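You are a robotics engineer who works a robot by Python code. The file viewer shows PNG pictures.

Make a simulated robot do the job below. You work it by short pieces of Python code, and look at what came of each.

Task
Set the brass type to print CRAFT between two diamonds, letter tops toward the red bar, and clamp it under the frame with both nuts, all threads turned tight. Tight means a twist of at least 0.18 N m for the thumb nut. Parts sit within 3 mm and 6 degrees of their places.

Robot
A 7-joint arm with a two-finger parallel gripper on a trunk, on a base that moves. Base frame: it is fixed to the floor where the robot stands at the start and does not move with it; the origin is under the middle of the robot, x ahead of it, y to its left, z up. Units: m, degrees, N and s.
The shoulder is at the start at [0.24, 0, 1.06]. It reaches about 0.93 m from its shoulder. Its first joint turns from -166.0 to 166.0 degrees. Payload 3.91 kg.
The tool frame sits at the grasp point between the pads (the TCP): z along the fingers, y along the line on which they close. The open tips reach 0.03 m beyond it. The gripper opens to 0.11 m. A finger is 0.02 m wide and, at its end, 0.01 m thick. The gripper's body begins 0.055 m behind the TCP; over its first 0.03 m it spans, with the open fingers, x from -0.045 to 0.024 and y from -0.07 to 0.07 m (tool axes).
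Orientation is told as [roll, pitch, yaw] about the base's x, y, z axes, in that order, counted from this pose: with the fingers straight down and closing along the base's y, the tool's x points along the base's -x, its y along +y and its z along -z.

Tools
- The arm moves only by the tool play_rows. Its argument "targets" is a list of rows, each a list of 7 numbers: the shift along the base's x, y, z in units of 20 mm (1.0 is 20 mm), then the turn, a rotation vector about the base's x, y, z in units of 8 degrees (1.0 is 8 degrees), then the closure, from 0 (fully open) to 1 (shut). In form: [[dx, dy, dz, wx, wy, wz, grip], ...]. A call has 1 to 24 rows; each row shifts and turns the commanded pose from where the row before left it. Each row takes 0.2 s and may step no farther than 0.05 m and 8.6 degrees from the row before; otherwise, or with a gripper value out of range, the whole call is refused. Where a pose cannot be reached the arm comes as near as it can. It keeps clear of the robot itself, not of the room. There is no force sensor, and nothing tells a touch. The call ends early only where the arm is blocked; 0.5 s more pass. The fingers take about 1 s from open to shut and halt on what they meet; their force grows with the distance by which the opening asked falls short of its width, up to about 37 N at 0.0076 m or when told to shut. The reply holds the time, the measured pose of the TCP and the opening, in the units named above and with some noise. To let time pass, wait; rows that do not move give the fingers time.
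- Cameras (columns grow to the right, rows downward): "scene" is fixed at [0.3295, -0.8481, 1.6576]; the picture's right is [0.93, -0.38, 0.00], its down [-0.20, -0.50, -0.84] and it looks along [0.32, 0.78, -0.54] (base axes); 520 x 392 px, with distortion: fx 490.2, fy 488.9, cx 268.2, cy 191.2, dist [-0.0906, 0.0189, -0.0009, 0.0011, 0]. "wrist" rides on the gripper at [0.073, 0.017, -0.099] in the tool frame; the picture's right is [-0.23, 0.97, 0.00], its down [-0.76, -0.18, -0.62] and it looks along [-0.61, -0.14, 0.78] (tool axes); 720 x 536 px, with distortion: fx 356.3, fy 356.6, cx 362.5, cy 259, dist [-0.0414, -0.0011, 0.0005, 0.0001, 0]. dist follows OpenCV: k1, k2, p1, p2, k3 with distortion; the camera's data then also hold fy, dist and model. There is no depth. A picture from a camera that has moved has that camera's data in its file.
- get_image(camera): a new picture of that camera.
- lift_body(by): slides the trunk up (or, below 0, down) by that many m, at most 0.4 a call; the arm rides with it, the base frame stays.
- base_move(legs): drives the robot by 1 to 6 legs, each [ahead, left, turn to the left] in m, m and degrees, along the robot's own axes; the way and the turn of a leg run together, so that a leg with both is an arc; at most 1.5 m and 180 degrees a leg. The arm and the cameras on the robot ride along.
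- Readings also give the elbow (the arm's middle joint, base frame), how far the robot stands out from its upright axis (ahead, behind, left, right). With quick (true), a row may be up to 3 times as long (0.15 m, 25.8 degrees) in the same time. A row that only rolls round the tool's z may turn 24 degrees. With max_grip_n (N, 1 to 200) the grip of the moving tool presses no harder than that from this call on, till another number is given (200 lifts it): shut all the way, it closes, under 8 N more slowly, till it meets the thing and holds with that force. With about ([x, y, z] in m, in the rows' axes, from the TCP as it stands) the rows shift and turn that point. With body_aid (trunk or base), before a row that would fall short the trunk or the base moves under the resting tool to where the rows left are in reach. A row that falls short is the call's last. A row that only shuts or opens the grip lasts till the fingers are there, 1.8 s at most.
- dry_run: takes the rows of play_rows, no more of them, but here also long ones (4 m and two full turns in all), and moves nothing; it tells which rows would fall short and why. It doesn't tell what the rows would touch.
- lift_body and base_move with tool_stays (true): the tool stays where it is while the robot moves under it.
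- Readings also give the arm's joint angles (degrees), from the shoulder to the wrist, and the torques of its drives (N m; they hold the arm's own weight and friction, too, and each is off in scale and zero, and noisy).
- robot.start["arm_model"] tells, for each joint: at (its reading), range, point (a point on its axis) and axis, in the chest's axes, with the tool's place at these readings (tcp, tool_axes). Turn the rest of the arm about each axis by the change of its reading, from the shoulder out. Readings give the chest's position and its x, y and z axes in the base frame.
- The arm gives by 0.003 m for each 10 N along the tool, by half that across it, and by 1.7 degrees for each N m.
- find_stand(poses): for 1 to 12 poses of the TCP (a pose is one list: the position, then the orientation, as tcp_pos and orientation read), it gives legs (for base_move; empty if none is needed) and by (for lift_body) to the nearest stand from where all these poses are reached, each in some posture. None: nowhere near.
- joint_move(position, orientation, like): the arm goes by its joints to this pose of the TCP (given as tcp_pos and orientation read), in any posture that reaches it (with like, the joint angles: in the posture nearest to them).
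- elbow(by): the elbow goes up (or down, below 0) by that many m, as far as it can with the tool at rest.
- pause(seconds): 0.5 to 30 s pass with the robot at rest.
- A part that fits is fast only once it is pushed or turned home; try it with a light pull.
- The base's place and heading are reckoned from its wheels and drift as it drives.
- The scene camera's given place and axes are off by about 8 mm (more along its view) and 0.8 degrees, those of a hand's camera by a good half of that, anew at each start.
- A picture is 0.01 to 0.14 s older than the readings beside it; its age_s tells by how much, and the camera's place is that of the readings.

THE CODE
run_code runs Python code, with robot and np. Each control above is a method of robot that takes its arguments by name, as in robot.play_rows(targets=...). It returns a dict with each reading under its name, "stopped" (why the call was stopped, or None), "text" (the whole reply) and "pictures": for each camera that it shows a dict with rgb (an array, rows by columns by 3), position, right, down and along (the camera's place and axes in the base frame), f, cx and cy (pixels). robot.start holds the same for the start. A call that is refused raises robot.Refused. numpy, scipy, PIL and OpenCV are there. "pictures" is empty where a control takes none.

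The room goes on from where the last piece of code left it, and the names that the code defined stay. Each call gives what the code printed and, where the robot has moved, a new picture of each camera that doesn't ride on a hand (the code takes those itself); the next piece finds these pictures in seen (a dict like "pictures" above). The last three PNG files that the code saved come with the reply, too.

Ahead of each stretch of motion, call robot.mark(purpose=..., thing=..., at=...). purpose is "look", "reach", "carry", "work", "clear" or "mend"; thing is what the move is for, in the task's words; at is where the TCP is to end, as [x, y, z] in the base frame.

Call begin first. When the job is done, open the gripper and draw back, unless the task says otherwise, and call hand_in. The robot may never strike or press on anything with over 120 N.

Request:
begin()

```text
The code runs in /workdir/runs/start0.
time: 0.0
tcp_pos: [0.5584, 0.3632, 1.1038]
orientation: [-0.1, 0.1, 0.1]
gripper_width: 0.1101
joint angles: [1.4, 107.8, -69.0, 93.8, -69.8, 108.7, -80.9]
joint torques: [-0.64, 14.52, 8.17, -4.45, -0.01, -0.26, 0.17]
elbow: [0.5789, 0.025, 1.1815]
trunk travel left (down, up): [-0.575, 0.107]
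robot x, y, heading: [-0.002, -0.0021, -0.1]
stands out: [0.65, 0.34, 0.433, 0.34]
chest position: [0.1391, 0.0007, 1.0594]
chest axes: [[1.0, 0.0, 0.0], [0.0, 1.0, 0.0], [0.0, 0.0, 1.0]]
at 0 s; pictures: scene
```

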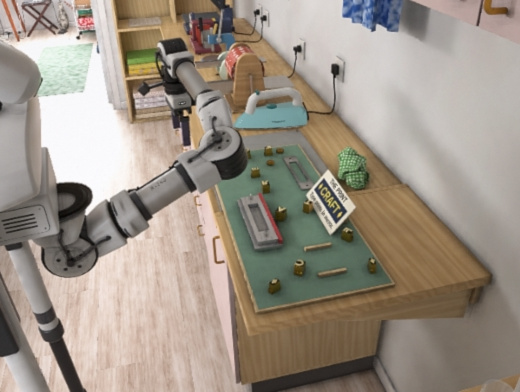

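```python
from PIL import Image
import cv2
print(robot.start.keys())
print(robot.start['arm_model'])
print(robot.start['text'])
s=robot.get_image(camera='scene')
print(s.keys())
p=s['pictures']['scene']
print({k:v for k,v in p.items() if k!='rgb'})
im=Image.fromarray(p['rgb']).crop((200,120,420,330)).resize((1320,1260),Image.LANCZOS); im.save('s_crop.png')
w=robot.get_image(camera='wrist')['pictures']['wrist']
print({k:v for k,v in w.items() if k!='rgb'})
Image.fromarray(w['rgb']).save('w0.png')
```

```text
dict_keys(['stopped', 'text', 'time', 'tcp_pos', 'orientation', 'gripper_width', 'joint angles', 'joint torques', 'elbow', 'trunk travel left (down, up)', 'robot x, y, heading', 'stands out', 'chest position', 'chest axes', 'pictures', 'arm_model'])
{'at': [1.35, 107.77, -69.03, 93.8, -69.83, 108.72, -80.93], 'range': [[-164.0, 164.0], [-66.0, 124.0], [-147.0, 147.0], [2.0, 147.0], [-164.0, 164.0], [-115.0, 115.0], [-172.0, 172.0]], 'point': [[0.1, 0.0, 0.1], [0.1, 0.0, 0.0], [0.2028, -0.0024, 0.033], [0.4397, 0.0249, 0.1219], [0.4557, 0.1341, 0.1703], [0.419, 0.3631, 0.2486], [0.419, 0.363, 0.1786]], 'axis': [[0.0, 0.0, -1.0], [-0.0236, -0.9997, 0.0], [0.952, -0.0225, 0.3052], [-0.2934, -0.351, 0.8892], [-0.15, 0.9355, 0.3198], [-0.9874, -0.1581, -0.0004], [0.0006, -0.0011, -1.0]], 'slides': [False, False, False, False, False, False, False], 'tcp': [0.4191, 0.3629, 0.0436], 'tool_axes': [[-1.0, -0.0006, -0.0006], [-0.0006, 1.0, -0.0011], [0.0006, -0.0011, -1.0]]}
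time: 0.0
tcp_pos: [0.5584, 0.3632, 1.1038]
orientation: [-0.1, 0.1, 0.1]
gripper_width: 0.1101
joint angles: [1.4, 107.8, -69.0, 93.8, -69.8, 108.7, -80.9]
joint torques: [-0.64, 14.52, 8.17, -4.45, -0.01, -0.26, 0.17]
elbow: [0.5789, 0.025, 1.1815]
trunk travel left (down, up): [-0.575, 0.107]
robot x, y, heading: [-0.002, -0.0021, -0.1]
stands out: [0.65, 0.34, 0.433, 0.34]
chest position: [0.1391, 0.0007, 1.0594]
chest axes: [[1.0, 0.0, 0.0], [0.0, 1.0, 0.0], [0.0, 0.0, 1.0]]
dict_keys(['stopped', 'text', 'taken', 'pictures'])
{'position': array([ 0.3295, -0.8481,  1.6576]), 'right': array([ 0.9263, -0.3769,  0.    ]), 'down': array([-0.2027, -0.4983, -0.843 ]), 'along': array([ 0.3177,  0.7808, -0.538 ]), 'f': 490.2, 'cx': 268.2, 'cy': 191.2, 'fy': 488.9, 'dist': array([-0.0906,  0.0189, -0.0009,  0.0011,  0.    ]), 'model': 'radial', 'age_s': 0.018}
{'position': array([0.4854, 0.3803, 1.2013]), 'right': array([ 2.273e-01,  9.739e-01, -6.000e-04]), 'down': array([ 0.7606, -0.1771,  0.6245]), 'along': array([ 0.6081, -0.1424, -0.7809]), 'f': 356.3, 'cx': 362.5, 'cy': 259.0, 'fy': 356.6, 'dist': array([-0.0414, -0.0011,  0.0005,  0.0001,  0.    ]), 'model': 'radial', 'age_s': 0.036}
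at 0 s; pictures: s_crop.png, w0.png
```

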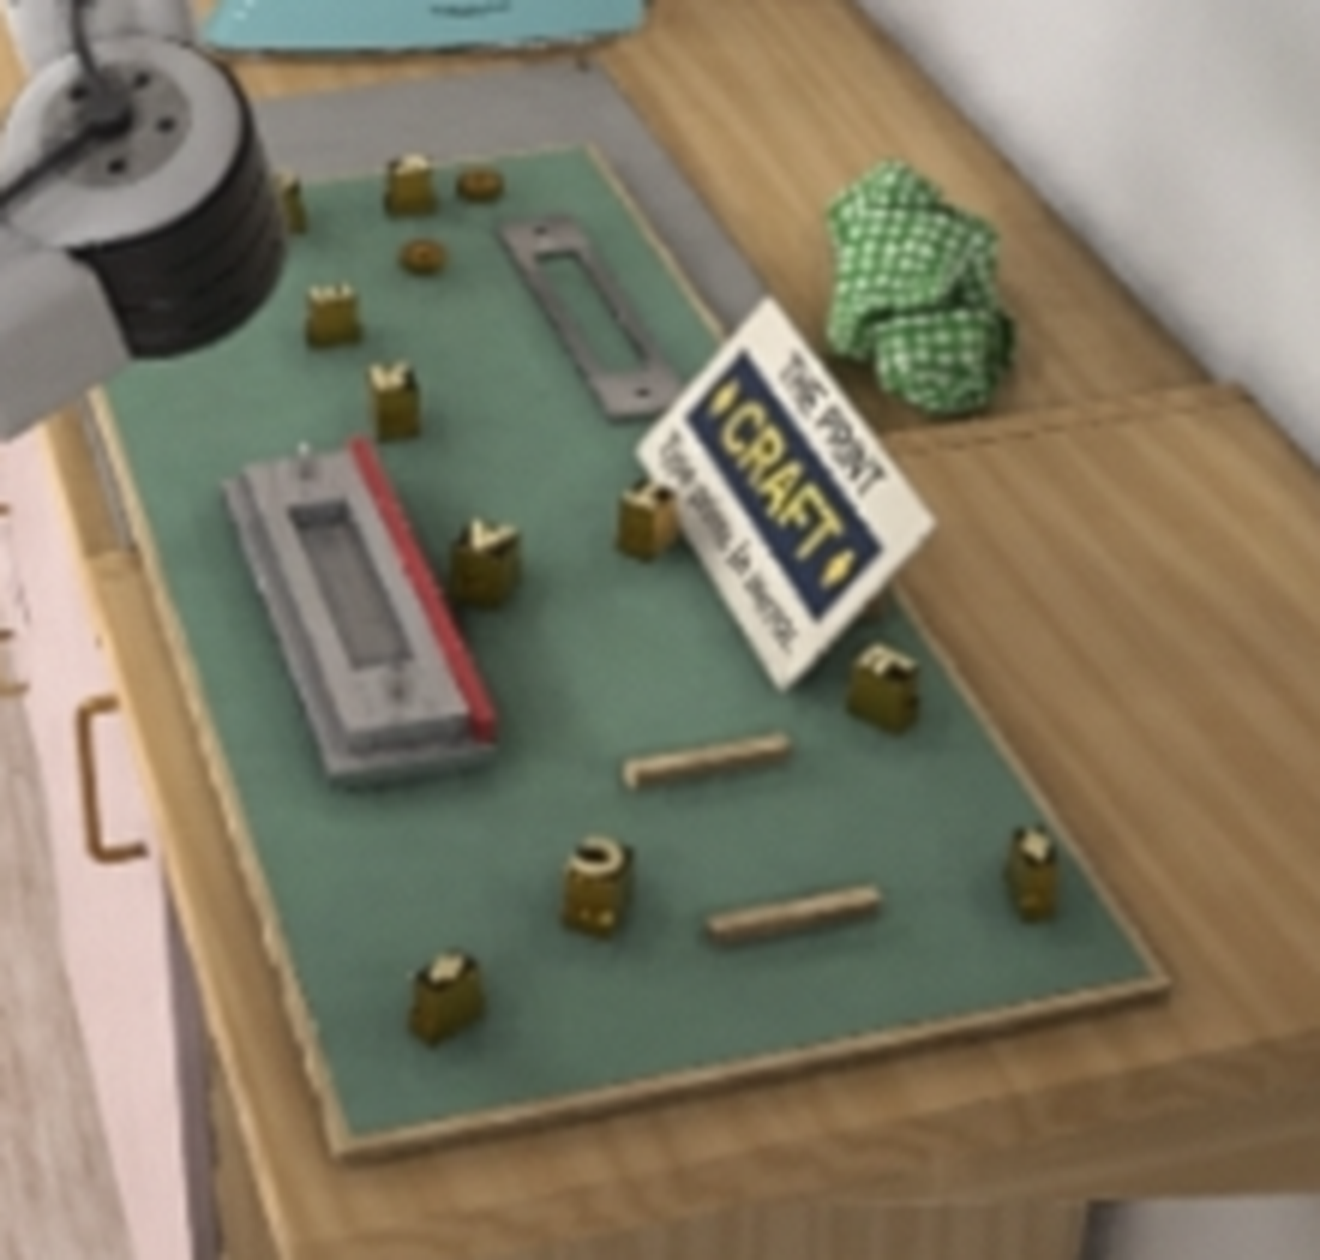

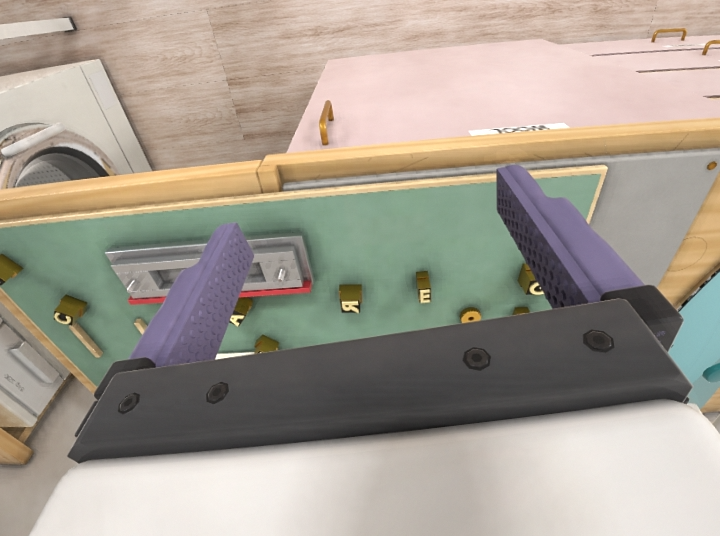

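```python
import numpy as np, pickle
from scipy.spatial.transform import Rotation as Rot
def K(p): return np.array([[p['f'],0,p['cx']],[0,p['fy'],p['cy']],[0,0,1.]])
def Rc(p): return np.array([p['right'],p['down'],p['along']],float)
def ray(p,uv):
    uv=np.array(uv,float).reshape(-1,1,2)
    n=cv2.undistortPointsIter(uv,K(p),np.array(p['dist'],float),None,None,(3,50,1e-10)).reshape(-1,2)
    d=np.c_[n,np.ones(len(n))]@Rc(p)
    return d/np.linalg.norm(d,axis=1,keepdims=True)
def onz(p,uv,z):
    d=ray(p,uv); o=np.array(p['position'])
    return o+d*((z-o[2])/d[:,2])[:,None]
def proj(p,X):
    X=np.array(X,float).reshape(-1,3)
    c=(X-np.array(p['position']))@Rc(p).T
    x=c[:,0]/c[:,2]; y=c[:,1]/c[:,2]
    k1,k2,p1,p2,k3=p['dist']; r2=x*x+y*y
    rad=1+k1*r2+k2*r2**2+k3*r2**3
    xd=x*rad+2*p1*x*y+p2*(r2+2*x*x); yd=y*rad+p1*(r2+2*y*y)+2*p2*x*y
    return np.c_[p['f']*xd+p['cx'],p['fy']*yd+p['cy']]
def tri(obs):
    A=np.zeros((3,3));b=np.zeros(3)
    for p,uv in obs:
        d=ray(p,uv)[0];M=np.eye(3)-np.outer(d,d);A+=M;b+=M@np.array(p['position'])
    X=np.linalg.solve(A,b)
    return X,[np.round(proj(p,X)[0]-uv,1) for p,uv in obs]
def crop(p,box,k,name):
    Image.fromarray(p['rgb']).crop(box).resize(((box[2]-box[0])*k,(box[3]-box[1])*k),Image.BICUBIC).save(name)
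S0=p;W0=w
crop(W0,(0,200,360,400),4,'a.png');crop(W0,(300,140,660,360),4,'b.png')
np.set_printoptions(precision=4,suppress=True,linewidth=150)
def sc(x,y): return (200+x/6-0.5,120+y/6-0.5)
print(tri([(S0,sc(390,375)),(W0,(350,306))]))
print(tri([(S0,sc(330,293)),(W0,(425,296))]))
print(tri([(S0,sc(423,252)),(W0,(470,317))]))
print(tri([(S0,sc(598,853)),(W0,(62,318))]))
print(tri([(S0,sc(303,450)),(W0,(282,277))]))
```

```text
(array([0.783 , 0.2954, 0.9047]), [array([-0. ,  0.1]), array([0. , 0.1])])
(array([0.7859, 0.3844, 0.9041]), [array([ 0.2, -0.2]), array([-0.3, -0.7])])
(array([0.8592, 0.4381, 0.8844]), [array([0., 0.]), array([ 0., -0.])])
(array([ 0.7234, -0.0687,  0.906 ]), [array([-0.4,  0.4]), array([0.2, 0.9])])
(array([0.7156, 0.2367, 0.9121]), [array([-0.1,  0.1]), array([0.1, 0.4])])
at 0 s; pictures: a.png, b.png
```

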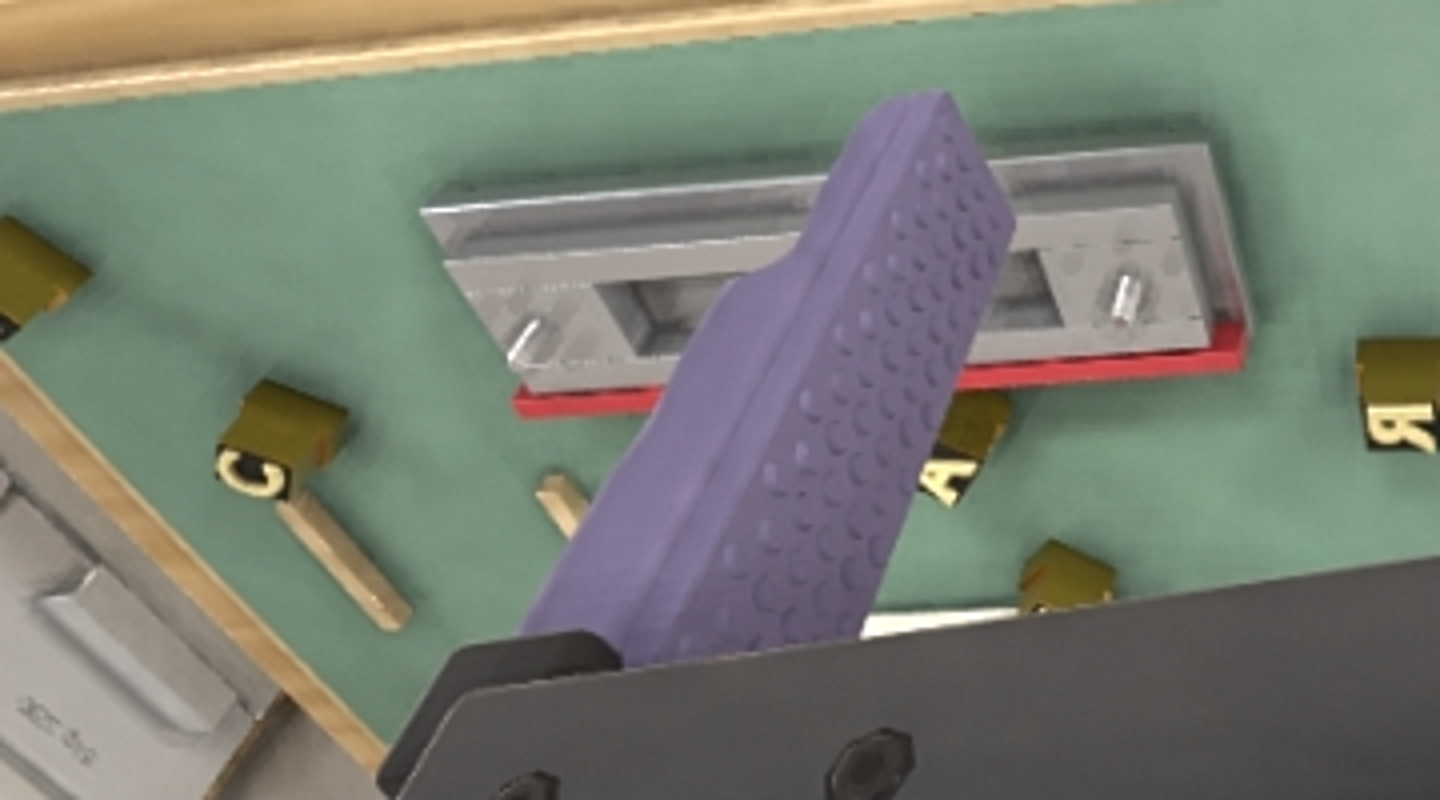

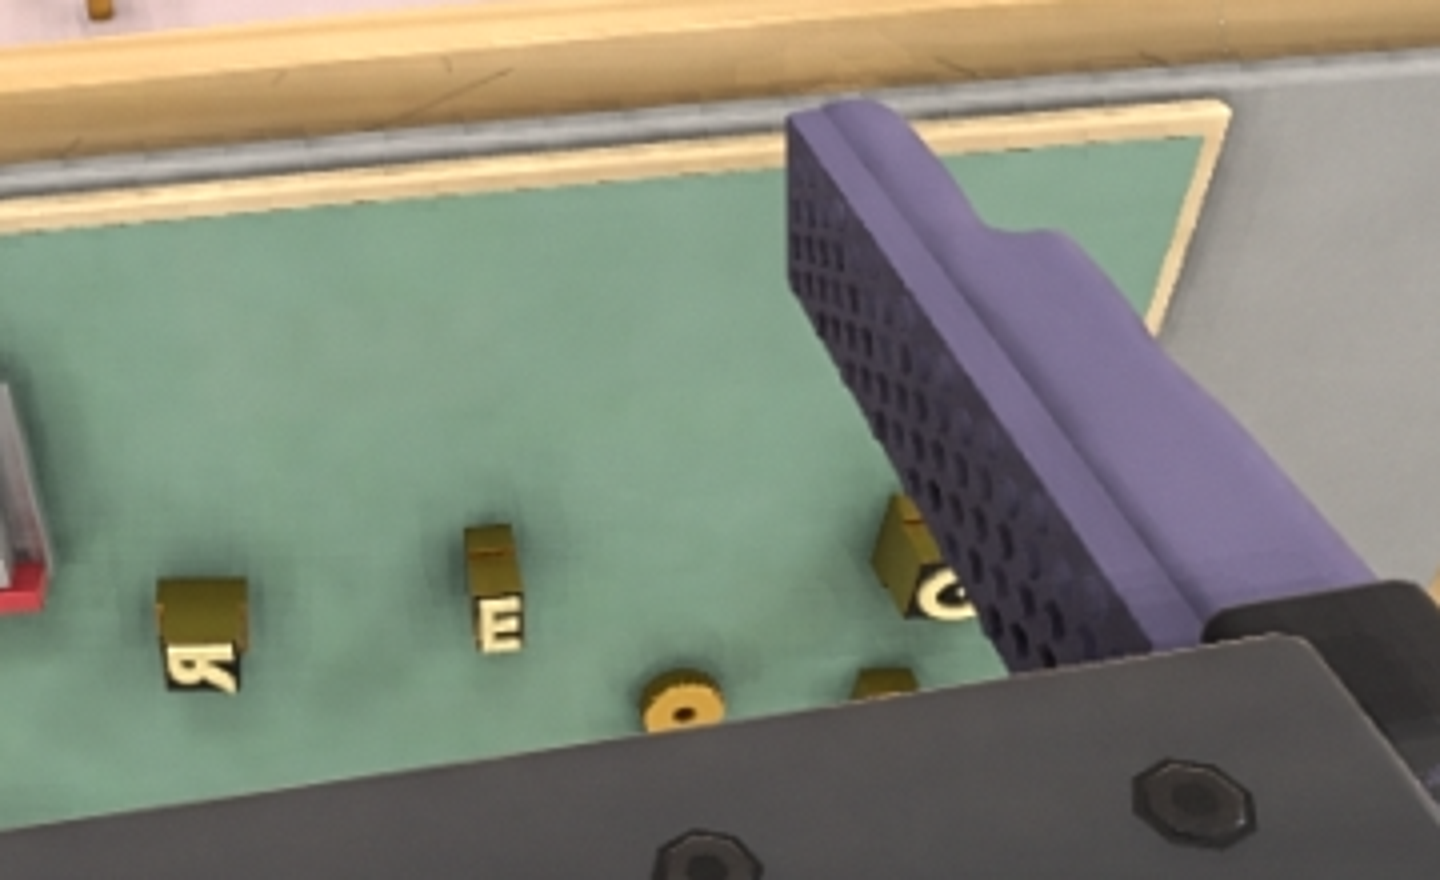

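```python
from PIL import ImageDraw
def ortho(p,z,x0,x1,y0,y1,res,name=None,grid=0.05):
    # image: up=+x, left=+y
    xs=np.arange(x1,x0,-res); ys=np.arange(y1,y0,-res)
    X,Y=np.meshgrid(xs,ys,indexing='ij')
    uv=proj(p,np.c_[X.ravel(),Y.ravel(),np.full(X.size,z)]).astype(np.float32)
    im=cv2.remap(p['rgb'],uv[:,0].reshape(X.shape),uv[:,1].reshape(X.shape),cv2.INTER_CUBIC)
    I=Image.fromarray(im); d=ImageDraw.Draw(I)
    if grid:
        for x in np.arange(np.ceil(x0/grid)*grid,x1,grid):
            r=(x1-x)/res; d.line([(0,r),(12,r)],fill=(255,0,0)); d.text((14,r-5),'%.3f'%x,fill=(255,0,0))
            for y in np.arange(np.ceil(y0/grid)*grid,y1,grid):
                c=(y1-y)/res; d.line([(c-3,r),(c+3,r)],fill=(255,0,255)); d.line([(c,r-3),(c,r+3)],fill=(255,0,255))
        for y in np.arange(np.ceil(y0/grid)*grid,y1,grid):
            c=(y1-y)/res; d.line([(c,0),(c,12)],fill=(255,0,0)); d.text((c-12,14),'%.3f'%y,fill=(255,0,0))
    if name: I.save(name)
    return I
ortho(S0,0.905,0.55,1.1,-0.25,0.65,0.0006,'a.png')
ortho(W0,0.905,0.55,1.1,-0.25,0.65,0.0006,'b.png')
for n,uv in dict(d1=(447,968),C=(598,853),d2=(1035,845),F=(885,660),A=(490,533),T=(648,490),R=(390,375),E=(330,293),x=(410,165),G=(285,178)).items():
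    print(n,onz(S0,sc(*uv),0.905))
for n,uv in dict(n1=(423,252),n2=(480,180),h1=(540,231),h2=(641,392)).items():
    print(n,onz(S0,sc(*uv),0.882))
```

```text
d1 [[ 0.6459 -0.1047  0.905 ]]
C [[ 0.7253 -0.0668  0.905 ]]
d2 [[ 0.8855 -0.1278  0.905 ]]
F [[ 0.8913 -0.      0.905 ]]
A [[0.7739 0.1509 0.905 ]]
T [[0.8553 0.1556 0.905 ]]
R [[0.7828 0.295  0.905 ]]
E [[0.7843 0.3816 0.905 ]]
x [[0.8761 0.4984 0.905 ]]
G [[0.8065 0.51   0.905 ]]
n1 [[0.8607 0.442  0.882 ]]
n2 [[0.9225 0.5076 0.882 ]]
h1 [[0.9292 0.4398 0.882 ]]
h2 [[0.907  0.2674 0.882 ]]
at 0 s; pictures: a.png, b.png
```

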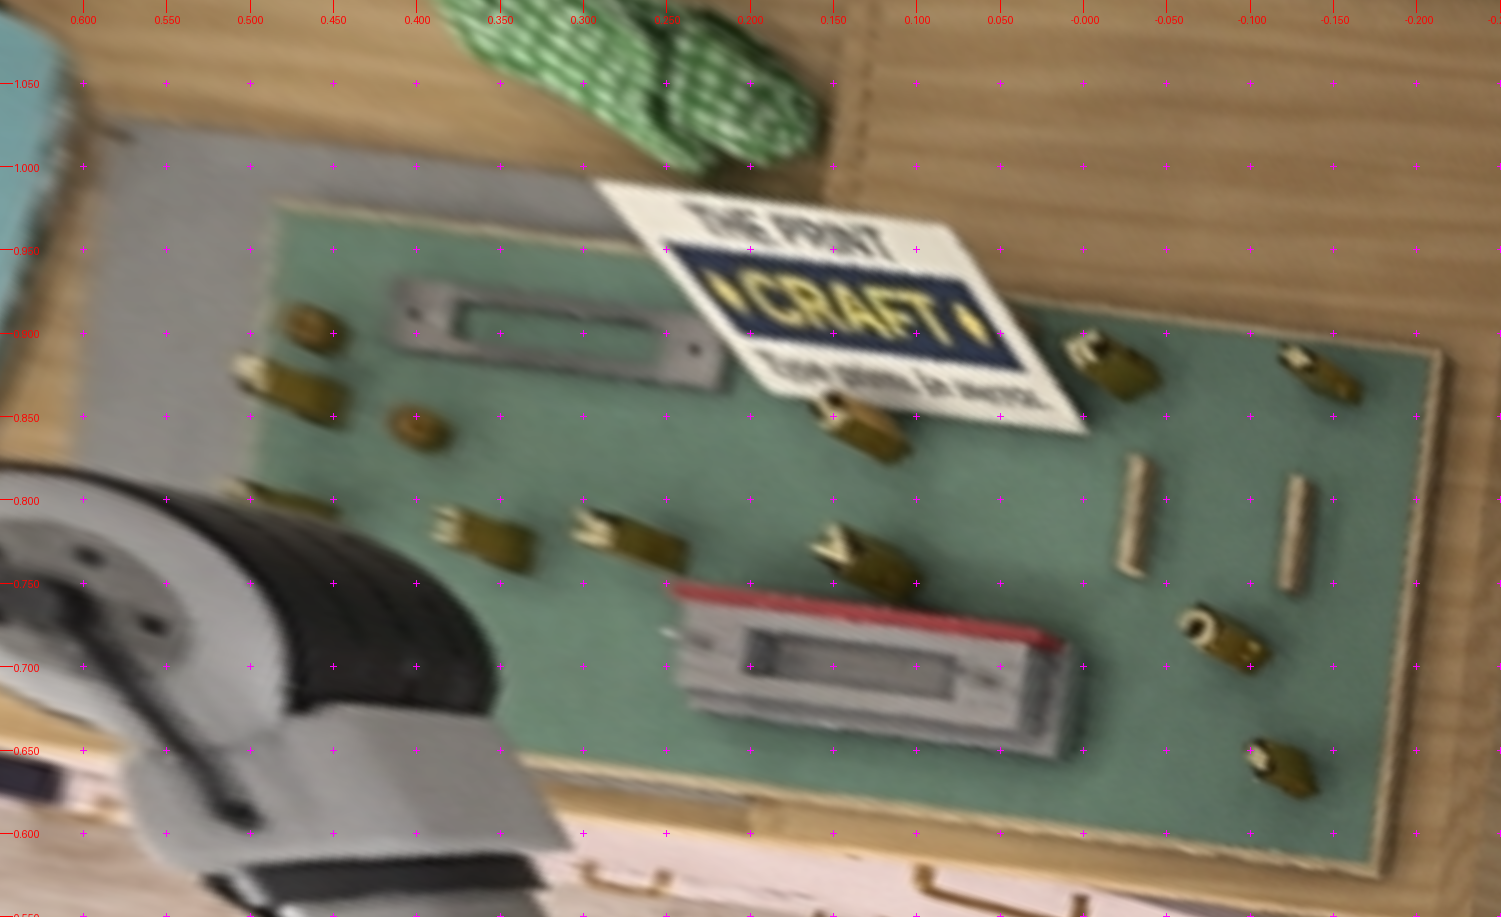

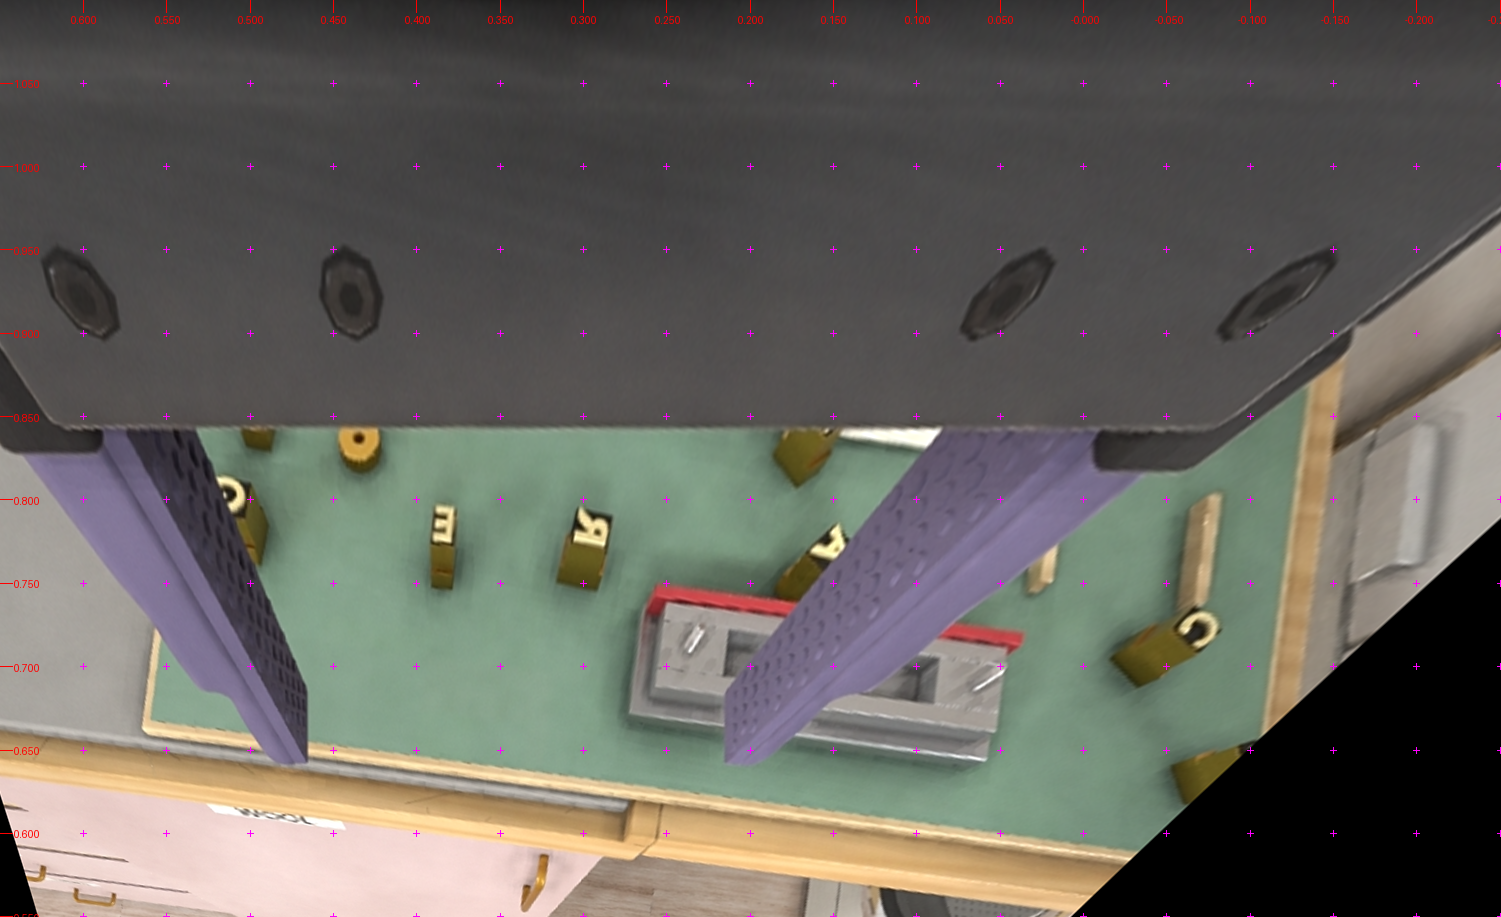

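```python
AM=robot.start['arm_model']
q0=np.array(AM['at']); PT=np.array(AM['point']); AX=np.array(AM['axis']); AX/=np.linalg.norm(AX,axis=1,keepdims=True); RNG=np.array(AM['range'])
def fk(q,chest):
    R=np.eye(3);t=np.zeros(3);pts=[]
    for i in range(7):
        pts.append(R@PT[i]+t+chest)
        Ri=Rot.from_rotvec(AX[i]*np.radians(q[i]-q0[i])).as_matrix()
        t=t+R@(PT[i]-Ri@PT[i]);R=R@Ri
    return R@np.array(AM['tcp'])+t+chest, R@np.array(AM['tool_axes']).T, np.array(pts)
R0=np.diag([-1.,1,-1])
def Rtool(o): return Rot.from_euler('xyz',o,degrees=True).as_matrix()@R0
poses=[[0.646,-0.105,0.925,0,0,-90],[0.8855,-0.128,0.925,0,0,-90],[0.9225,0.5076,0.91,0,0,0],[0.918,0.354,0.91,0,0,-96],[0.70,0.08,0.93,0,0,-96],[0.71,0.22,0.93,0,0,-96],[0.9225,0.5076,1.0,0,0,0]]
print(robot.find_stand(poses=poses)['text'])
crop(W0,(200,270,460,360),6,'a.png')
ortho(W0,0.905,0.72,0.86,0.1,0.55,0.0003,'b.png')
```

```text
legs: [[0.225, 0.225, 0.0]]
by: -0.1
at 0 s; pictures: scene, a.png, b.png
```

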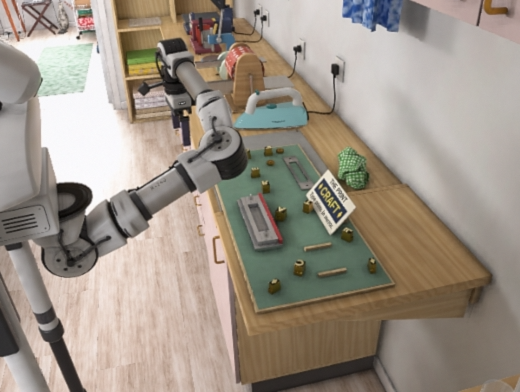

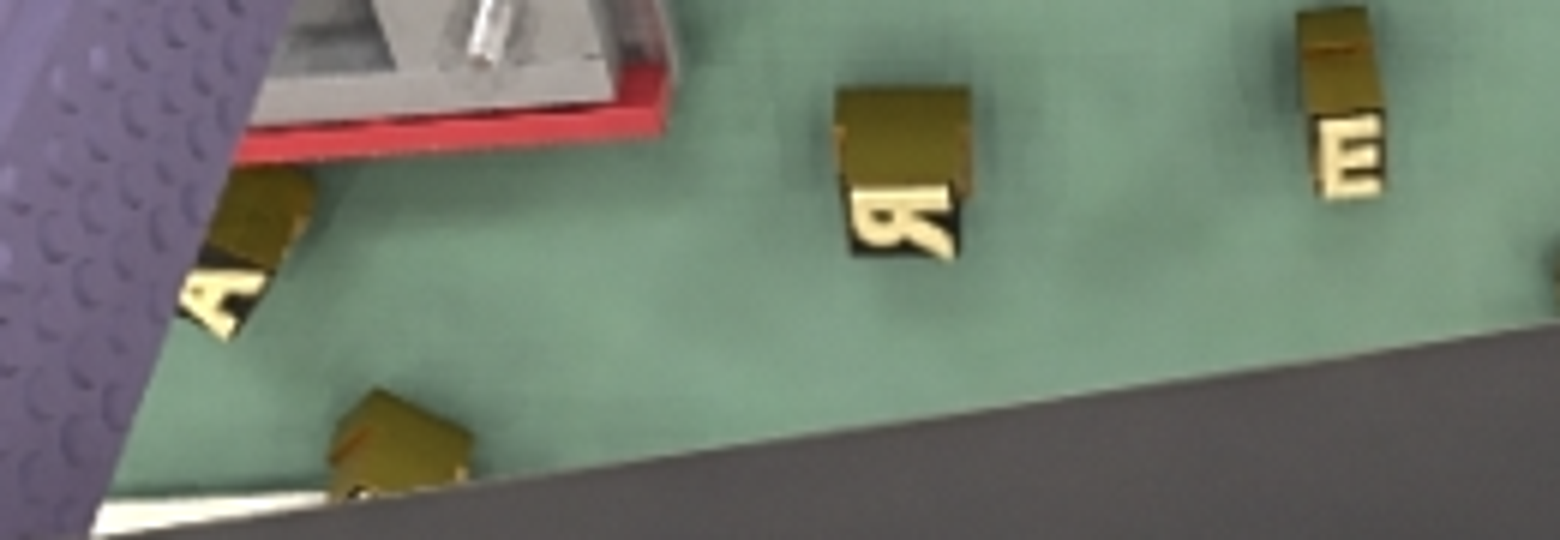

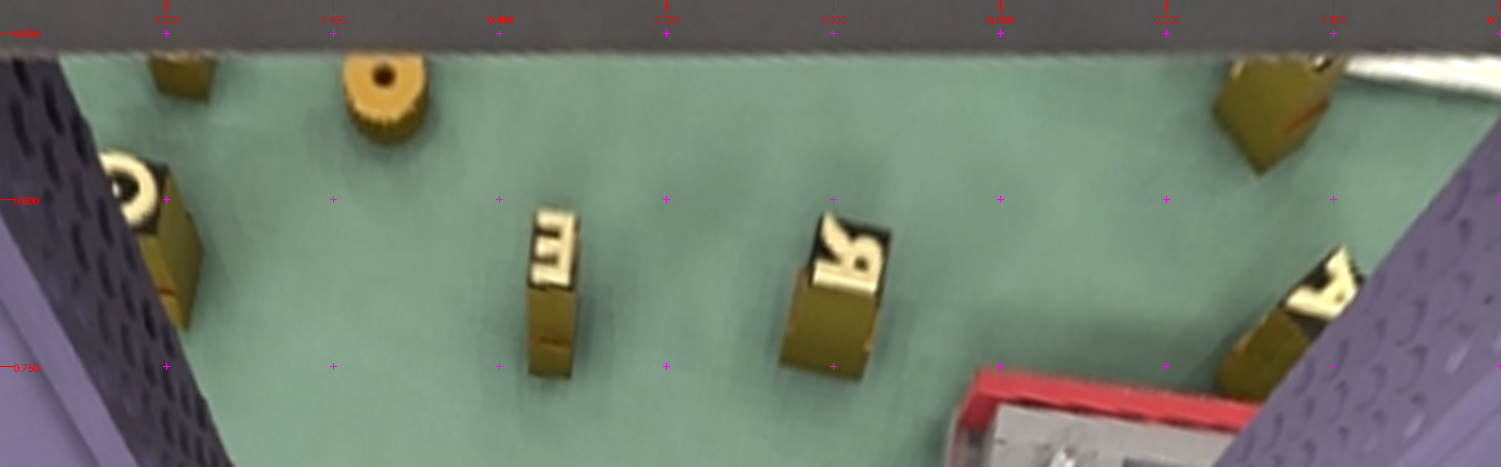

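```python
from scipy.optimize import least_squares
def ik(pos,o,chest,qs,w=0.002):
    Rt=Rtool(o)
    def f(q):
        t,R,_=fk(q,chest)
        return np.r_[(t-pos)*100,Rot.from_matrix(R@Rt.T).as_rotvec()*20,(q-qs)*w]
    r=least_squares(f,np.clip(qs,RNG[:,0]+1,RNG[:,1]-1),bounds=(RNG[:,0],RNG[:,1]))
    t,R,pts=fk(r.x,chest)
    return r.x,np.linalg.norm(t-pos),pts
for st in [(0.12,0.18,0),(0.16,0.19,0)]:
    ch=np.array([0.1391,0.0007,1.0594])+st
    print(st)
    for ps in poses+[[0.70,0.08,0.93,0,0,84],[0.725,-0.067,0.93,0,0,0]]:
        q,e,pts=ik(np.array(ps[:3]),ps[3:],ch,q0)
        print(ps,np.round(q),round(e,4),pts[3].round(3))
```

```text
(0.12, 0.18, 0)
[0.646, -0.105, 0.925, 0, 0, -90] [104.  84. -75. 122. -87. 106. -72.] 0.0 [ 0.306 -0.176  1.03 ]
[0.8855, -0.128, 0.925, 0, 0, -90] [ 68.  93. -84.  75. -88.  97. -83.] 0.0 [ 0.527 -0.139  1.085]
[0.9225, 0.5076, 0.91, 0, 0, 0] [   1.   94.  -87.   62.  -88.   95. -119.] 0.0 [0.719 0.21  1.085]
[0.918, 0.354, 0.91, 0, 0, -96] [ 24.  94. -86.  83. -86.  94. -25.] 0.0 [0.701 0.066 1.088]
[0.7, 0.08, 0.93, 0, 0, -96] [ 81.  89. -76. 131. -82. 101. -34.] 0.0 [ 0.448 -0.17   1.063]
[0.71, 0.22, 0.93, 0, 0, -96] [ 60.  96. -79. 131. -79.  94. -12.] 0.0 [ 0.569 -0.111  1.101]
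[0.9225, 0.5076, 1.0, 0, 0, 0] [  -1.  100.  -83.   57.  -85.  102. -121.] 0.0 [0.711 0.224 1.129]
[0.7, 0.08, 0.93, 0, 0, 84] [  69.   84.  -73.  139.  -85.  115. -172.] 0.0624 [ 0.521 -0.142  1.032]
[0.725, -0.067, 0.93, 0, 0, 0] [  90.   86.  -76.  115.  -88.  105. -156.] 0.0 [ 0.394 -0.179  1.041]
(0.16, 0.19, 0)
[0.646, -0.105, 0.925, 0, 0, -90] [110.  82. -74. 126. -87. 108. -76.] 0.0 [ 0.306 -0.156  1.017]
[0.8855, -0.128, 0.925, 0, 0, -90] [ 75.  93. -83.  83. -88.  98. -81.] 0.0 [ 0.528 -0.147  1.081]
[0.9225, 0.5076, 0.91, 0, 0, 0] [   6.   93.  -86.   75.  -88.   95. -111.] 0.0 [0.76  0.186 1.084]
[0.918, 0.354, 0.91, 0, 0, -96] [ 29.  94. -86.  93. -85.  94. -20.] 0.0 [0.729 0.046 1.089]
[0.7, 0.08, 0.93, 0, 0, -96] [ 87.  87. -75. 137. -80. 102. -34.] 0.0 [ 0.449 -0.168  1.053]
[0.71, 0.22, 0.93, 0, 0, -96] [ 64.  95. -77. 138. -77.  94.  -9.] 0.0 [ 0.584 -0.117  1.101]
[0.9225, 0.5076, 1.0, 0, 0, 0] [   5.  100.  -81.   70.  -84.  102. -113.] 0.0 [0.755 0.197 1.127]
[0.7, 0.08, 0.93, 0, 0, 84] [  73.   84.  -72.  145.  -82.  115. -172.] 0.0628 [ 0.536 -0.143  1.033]
[0.725, -0.067, 0.93, 0, 0, 0] [  96.   83.  -74.  120.  -88.  107. -157.] 0.0 [ 0.395 -0.17   1.027]
at 0 s; pictures: none, as the robot has not moved
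```

```python
LOG=[]
def snap(tag,n=1):
    ws=[robot.get_image(camera='wrist')['pictures']['wrist'] for i in range(n)]
    w=dict(ws[0]); 
    if n>1:
        w['rgb']=np.mean([x['rgb'].astype(float) for x in ws],0).round().astype(np.uint8)
        for k in ['position','right','down','along']: w[k]=np.mean([x[k] for x in ws],0)
    w['tag']=tag; w['last']={k:v for k,v in last.items() if k not in('pictures','text')}
    PIC[tag]=w
    return w
PIC={}
last=robot.start
W0['last']={k:v for k,v in last.items() if k not in('pictures','text','arm_model')}; PIC['w0']=W0
robot.mark(purpose='reach',thing='brass type',at=[0.678,0.543,1.104])
last=robot.base_move(legs=[[0.12,0.18,0]])
print(last['text'])
w=snap('w1',4)
Image.fromarray(w['rgb']).resize((1440,1072),Image.BICUBIC).save('a.png')
ortho(w,0.905,0.7,1.0,0.1,0.6,0.00035,'b.png')
for i in range(4): print(robot.get_image(camera='wrist')['pictures']['wrist']['position'])
```

```text
time: 2.3
tcp_pos: [0.6777, 0.5402, 1.1021]
orientation: [-0.1, 0.1, 0.1]
gripper_width: 0.1101
joint angles: [1.4, 107.8, -69.0, 93.8, -69.8, 108.7, -80.9]
joint torques: [-0.91, 14.56, 8.09, -4.05, -0.11, -0.37, 0.22]
elbow: [0.6986, 0.2031, 1.1827]
trunk travel left (down, up): [-0.575, 0.107]
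robot x, y, heading: [0.117, 0.179, -0.2]
stands out: [0.65, 0.34, 0.433, 0.34]
chest position: [0.259, 0.1773, 1.0604]
chest axes: [[1.0, 0.0002, -0.0002], [-0.0002, 1.0, -0.0002], [0.0002, 0.0002, 1.0]]
[0.605  0.5574 1.2006]
[0.605  0.5574 1.2006]
[0.605  0.5574 1.2006]
[0.605  0.5574 1.2006]
at 2 s; pictures: scene, a.png, b.png
```

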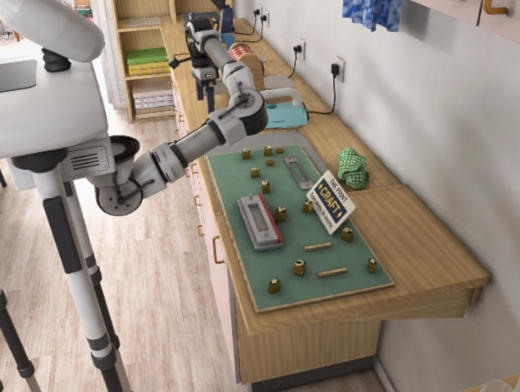

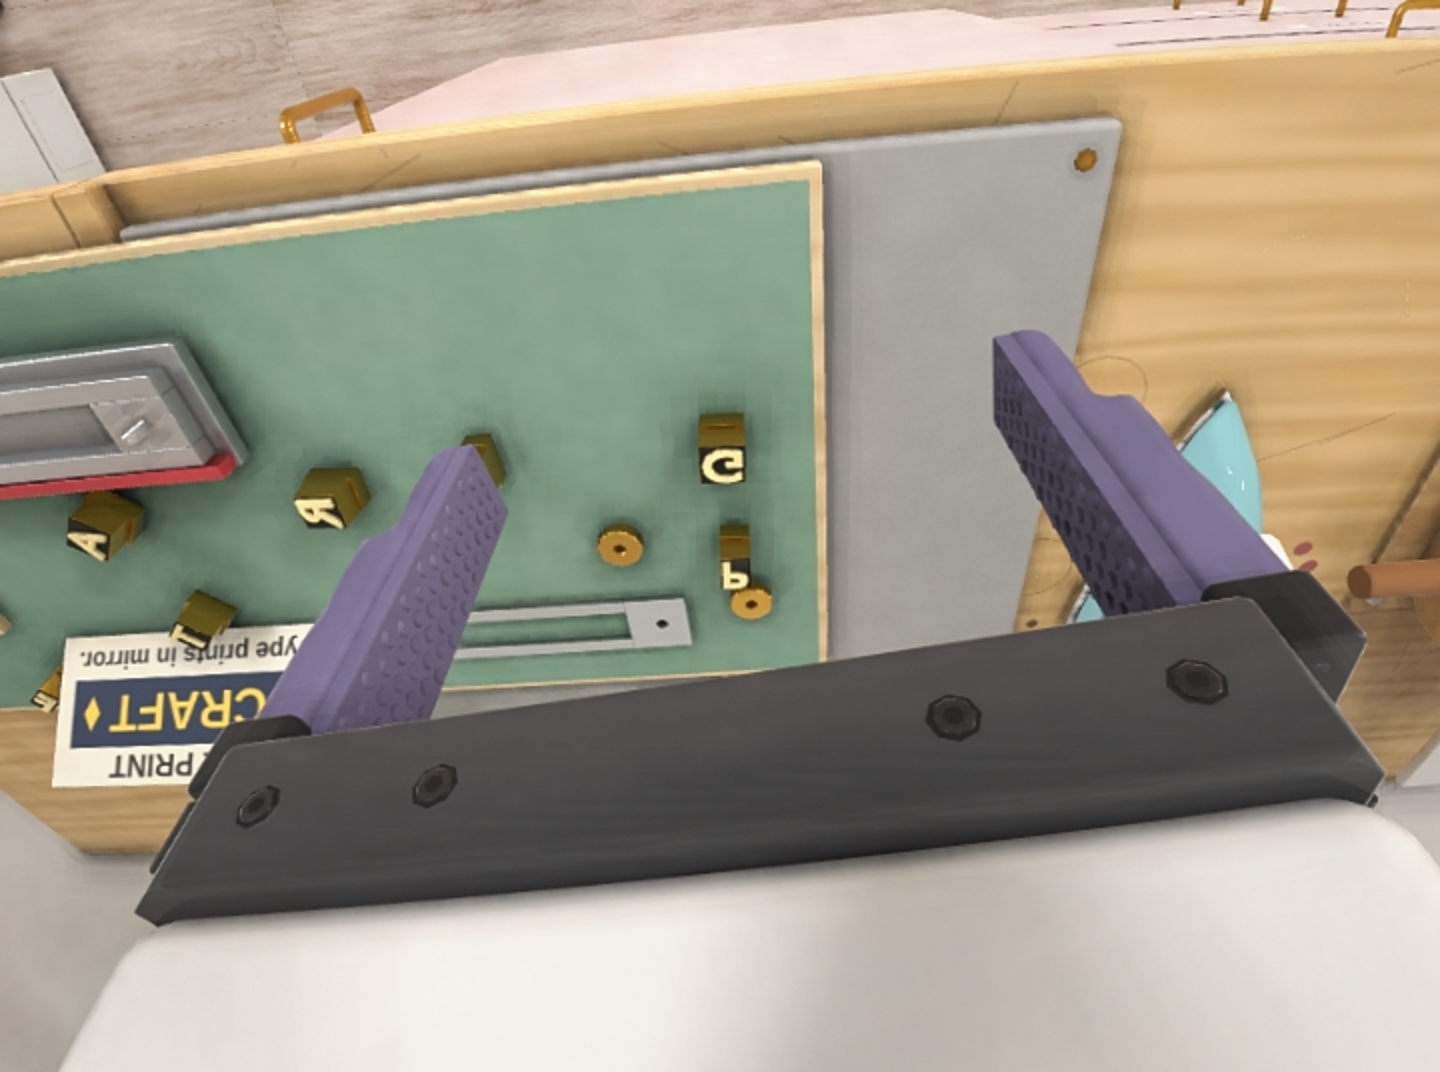

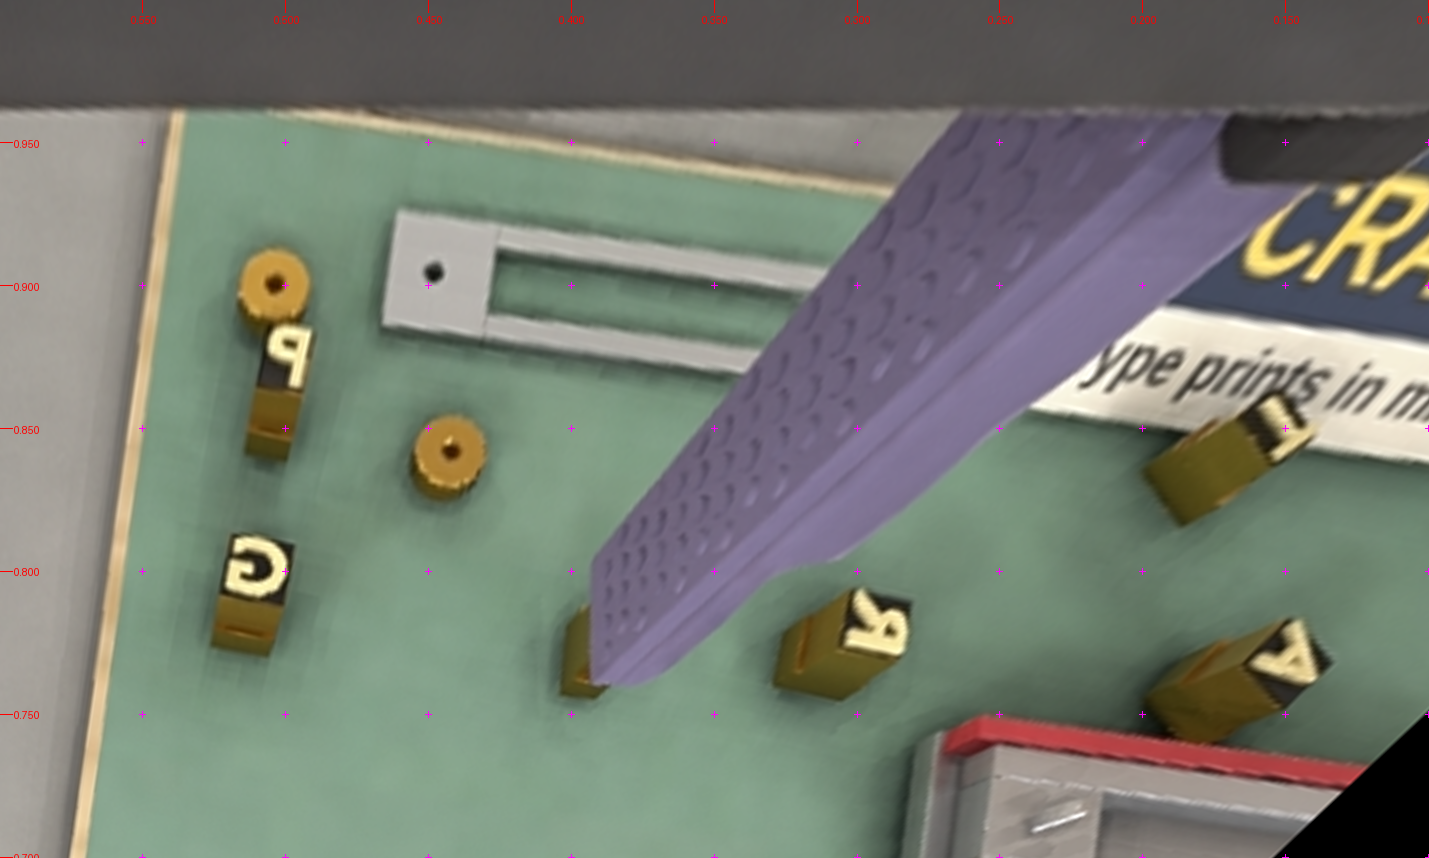

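```python
# tool pose from the camera's data (nominal mount)
CP=np.array([0.073,0.017,-0.099])
def nominal_mount():
    Rt=Rtool([-0.06,0.04,0.04])
    return Rc(W0)@np.array(AM['tool_axes']).T
RM=nominal_mount(); print(RM)
u,s_,vt=np.linalg.svd(RM); RM=u@vt
def toolpose(w):
    u,s_,vt=np.linalg.svd(Rc(w)); R=(u@vt).T@RM
    return np.array(w['position'])-R@CP, R
def eul(R): return Rot.from_matrix(R@R0).as_euler('xyz',degrees=True)
for k in PIC: t,R=toolpose(PIC[k]); print(k,t,eul(R))
t,R=toolpose(PIC['w1'])
cmd=dict(p=t.copy(),yaw=0.0,g=0.0)
def G(wd): return float(np.clip(1-wd/0.11,0,1))
def plan(wps,v=0.04,wv=8.0,ease=True,start=None):
    """wps: list of (pos,yaw,grip[,speed]); corners get rounded by the arm's lag"""
    c=start or cmd
    P=[np.r_[c['p'],c['yaw'],c['g']]];T=[0]
    for wp in wps:
        q=np.r_[wp[0],wp[1],wp[2]]; vv=wp[3] if len(wp)>3 else v
        d=max(np.linalg.norm(q[:3]-P[-1][:3])/vv,abs(q[3]-P[-1][3])/wv,1e-3)
        P.append(q);T.append(T[-1]+d)
    P=np.array(P);T=np.array(T);L=T[-1]
    if ease and L>2:
        n=int(np.ceil(L+1.0)); wt=np.ones(n); wt[0]=0.5; wt[-1]=0.5
    else:
        n=max(1,int(np.ceil(L-1e-6))); wt=np.ones(n)
    ts=np.r_[0,np.cumsum(wt)]/wt.sum()*L
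    Q=np.array([np.interp(ts,T,P[:,j]) for j in range(5)]).T
    D=np.diff(Q,axis=0)
    rows=[[d[0]/.02,d[1]/.02,d[2]/.02,0,0,d[3]/8,float(np.clip(q[4],0,1))] for d,q in zip(D,Q[1:])]
    return [[float(x) for x in r] for r in rows],P[-1]
def play(rows,**kw):
    global last
    for i in range(0,len(rows),24):
        rr=rows[i:i+24]
        last=robot.play_rows(targets=rr,**kw)
        a=np.array(rr); cmd['p']=cmd['p']+a[:,:3].sum(0)*.02; cmd['yaw']+=a[:,5].sum()*8; cmd['g']=a[-1,6]
        LOG.append((dict(cmd),{k:v for k,v in last.items() if k not in('pictures',)}))
        if last['stopped']: print('STOPPED',last['stopped']); print(last['text']); return False
    return True
def go(wps,v=0.04,wv=8.0,ease=True,**kw):
    rows,_=plan(wps,v,wv,ease)
    return play(rows,**kw)
def st(w=None):
    print('t',last['time'],'cmd',cmd['p'],round(cmd['yaw'],2),'tcp',last['tcp_pos'],last['orientation'],'w',last['gripper_width'])
    print(' q',last['joint angles'],'tq',last['joint torques'],'chest',last['chest position'])
    if w is not None:
        t,R=toolpose(w); print(' cam-tcp',t,eul(R),'err mm',(t-cmd['p'])*1000)
def big(w,name='a.png'): Image.fromarray(w['rgb']).resize((1440,1072),Image.BICUBIC).save(name)
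robot.mark(purpose='reach',thing='first diamond',at=[0.69,0.22,1.02])
go([([0.69,0.22,1.02],-35,0.2)])
w=snap('w2',4); st(w); big(w)
ortho(w,0.90,0.6,0.95,-0.15,0.35,0.00035,'b.png')
```

```text
[[-0.2279  0.9738 -0.0003]
 [-0.7609 -0.1782 -0.6238]
 [-0.6075 -0.1419  0.7814]]
w0 [0.5585 0.3632 1.1024] [-0.063  -0.0344  0.0344]
w1 [0.678  0.5405 1.1016] [-0.0303  0.025   0.0853]
t 5.0 cmd [0.69 0.22 1.02] -35.0 tcp [0.6898, 0.2204, 1.0219] [-0.1, 0.0, -34.9] w 0.092
 q [60.6, 103.6, -66.5, 129.0, -64.4, 98.8, -71.7] tq [-0.36, 11.06, 7.44, -5.43, -0.01, -0.38, 0.07] chest [0.259, 0.1771, 1.0593]
 cam-tcp [0.6908 0.2221 1.0213] [  0.0405   0.0731 -34.855 ] err mm [0.8246 2.0598 1.2949]
at 5 s; pictures: scene, a.png, b.png
```

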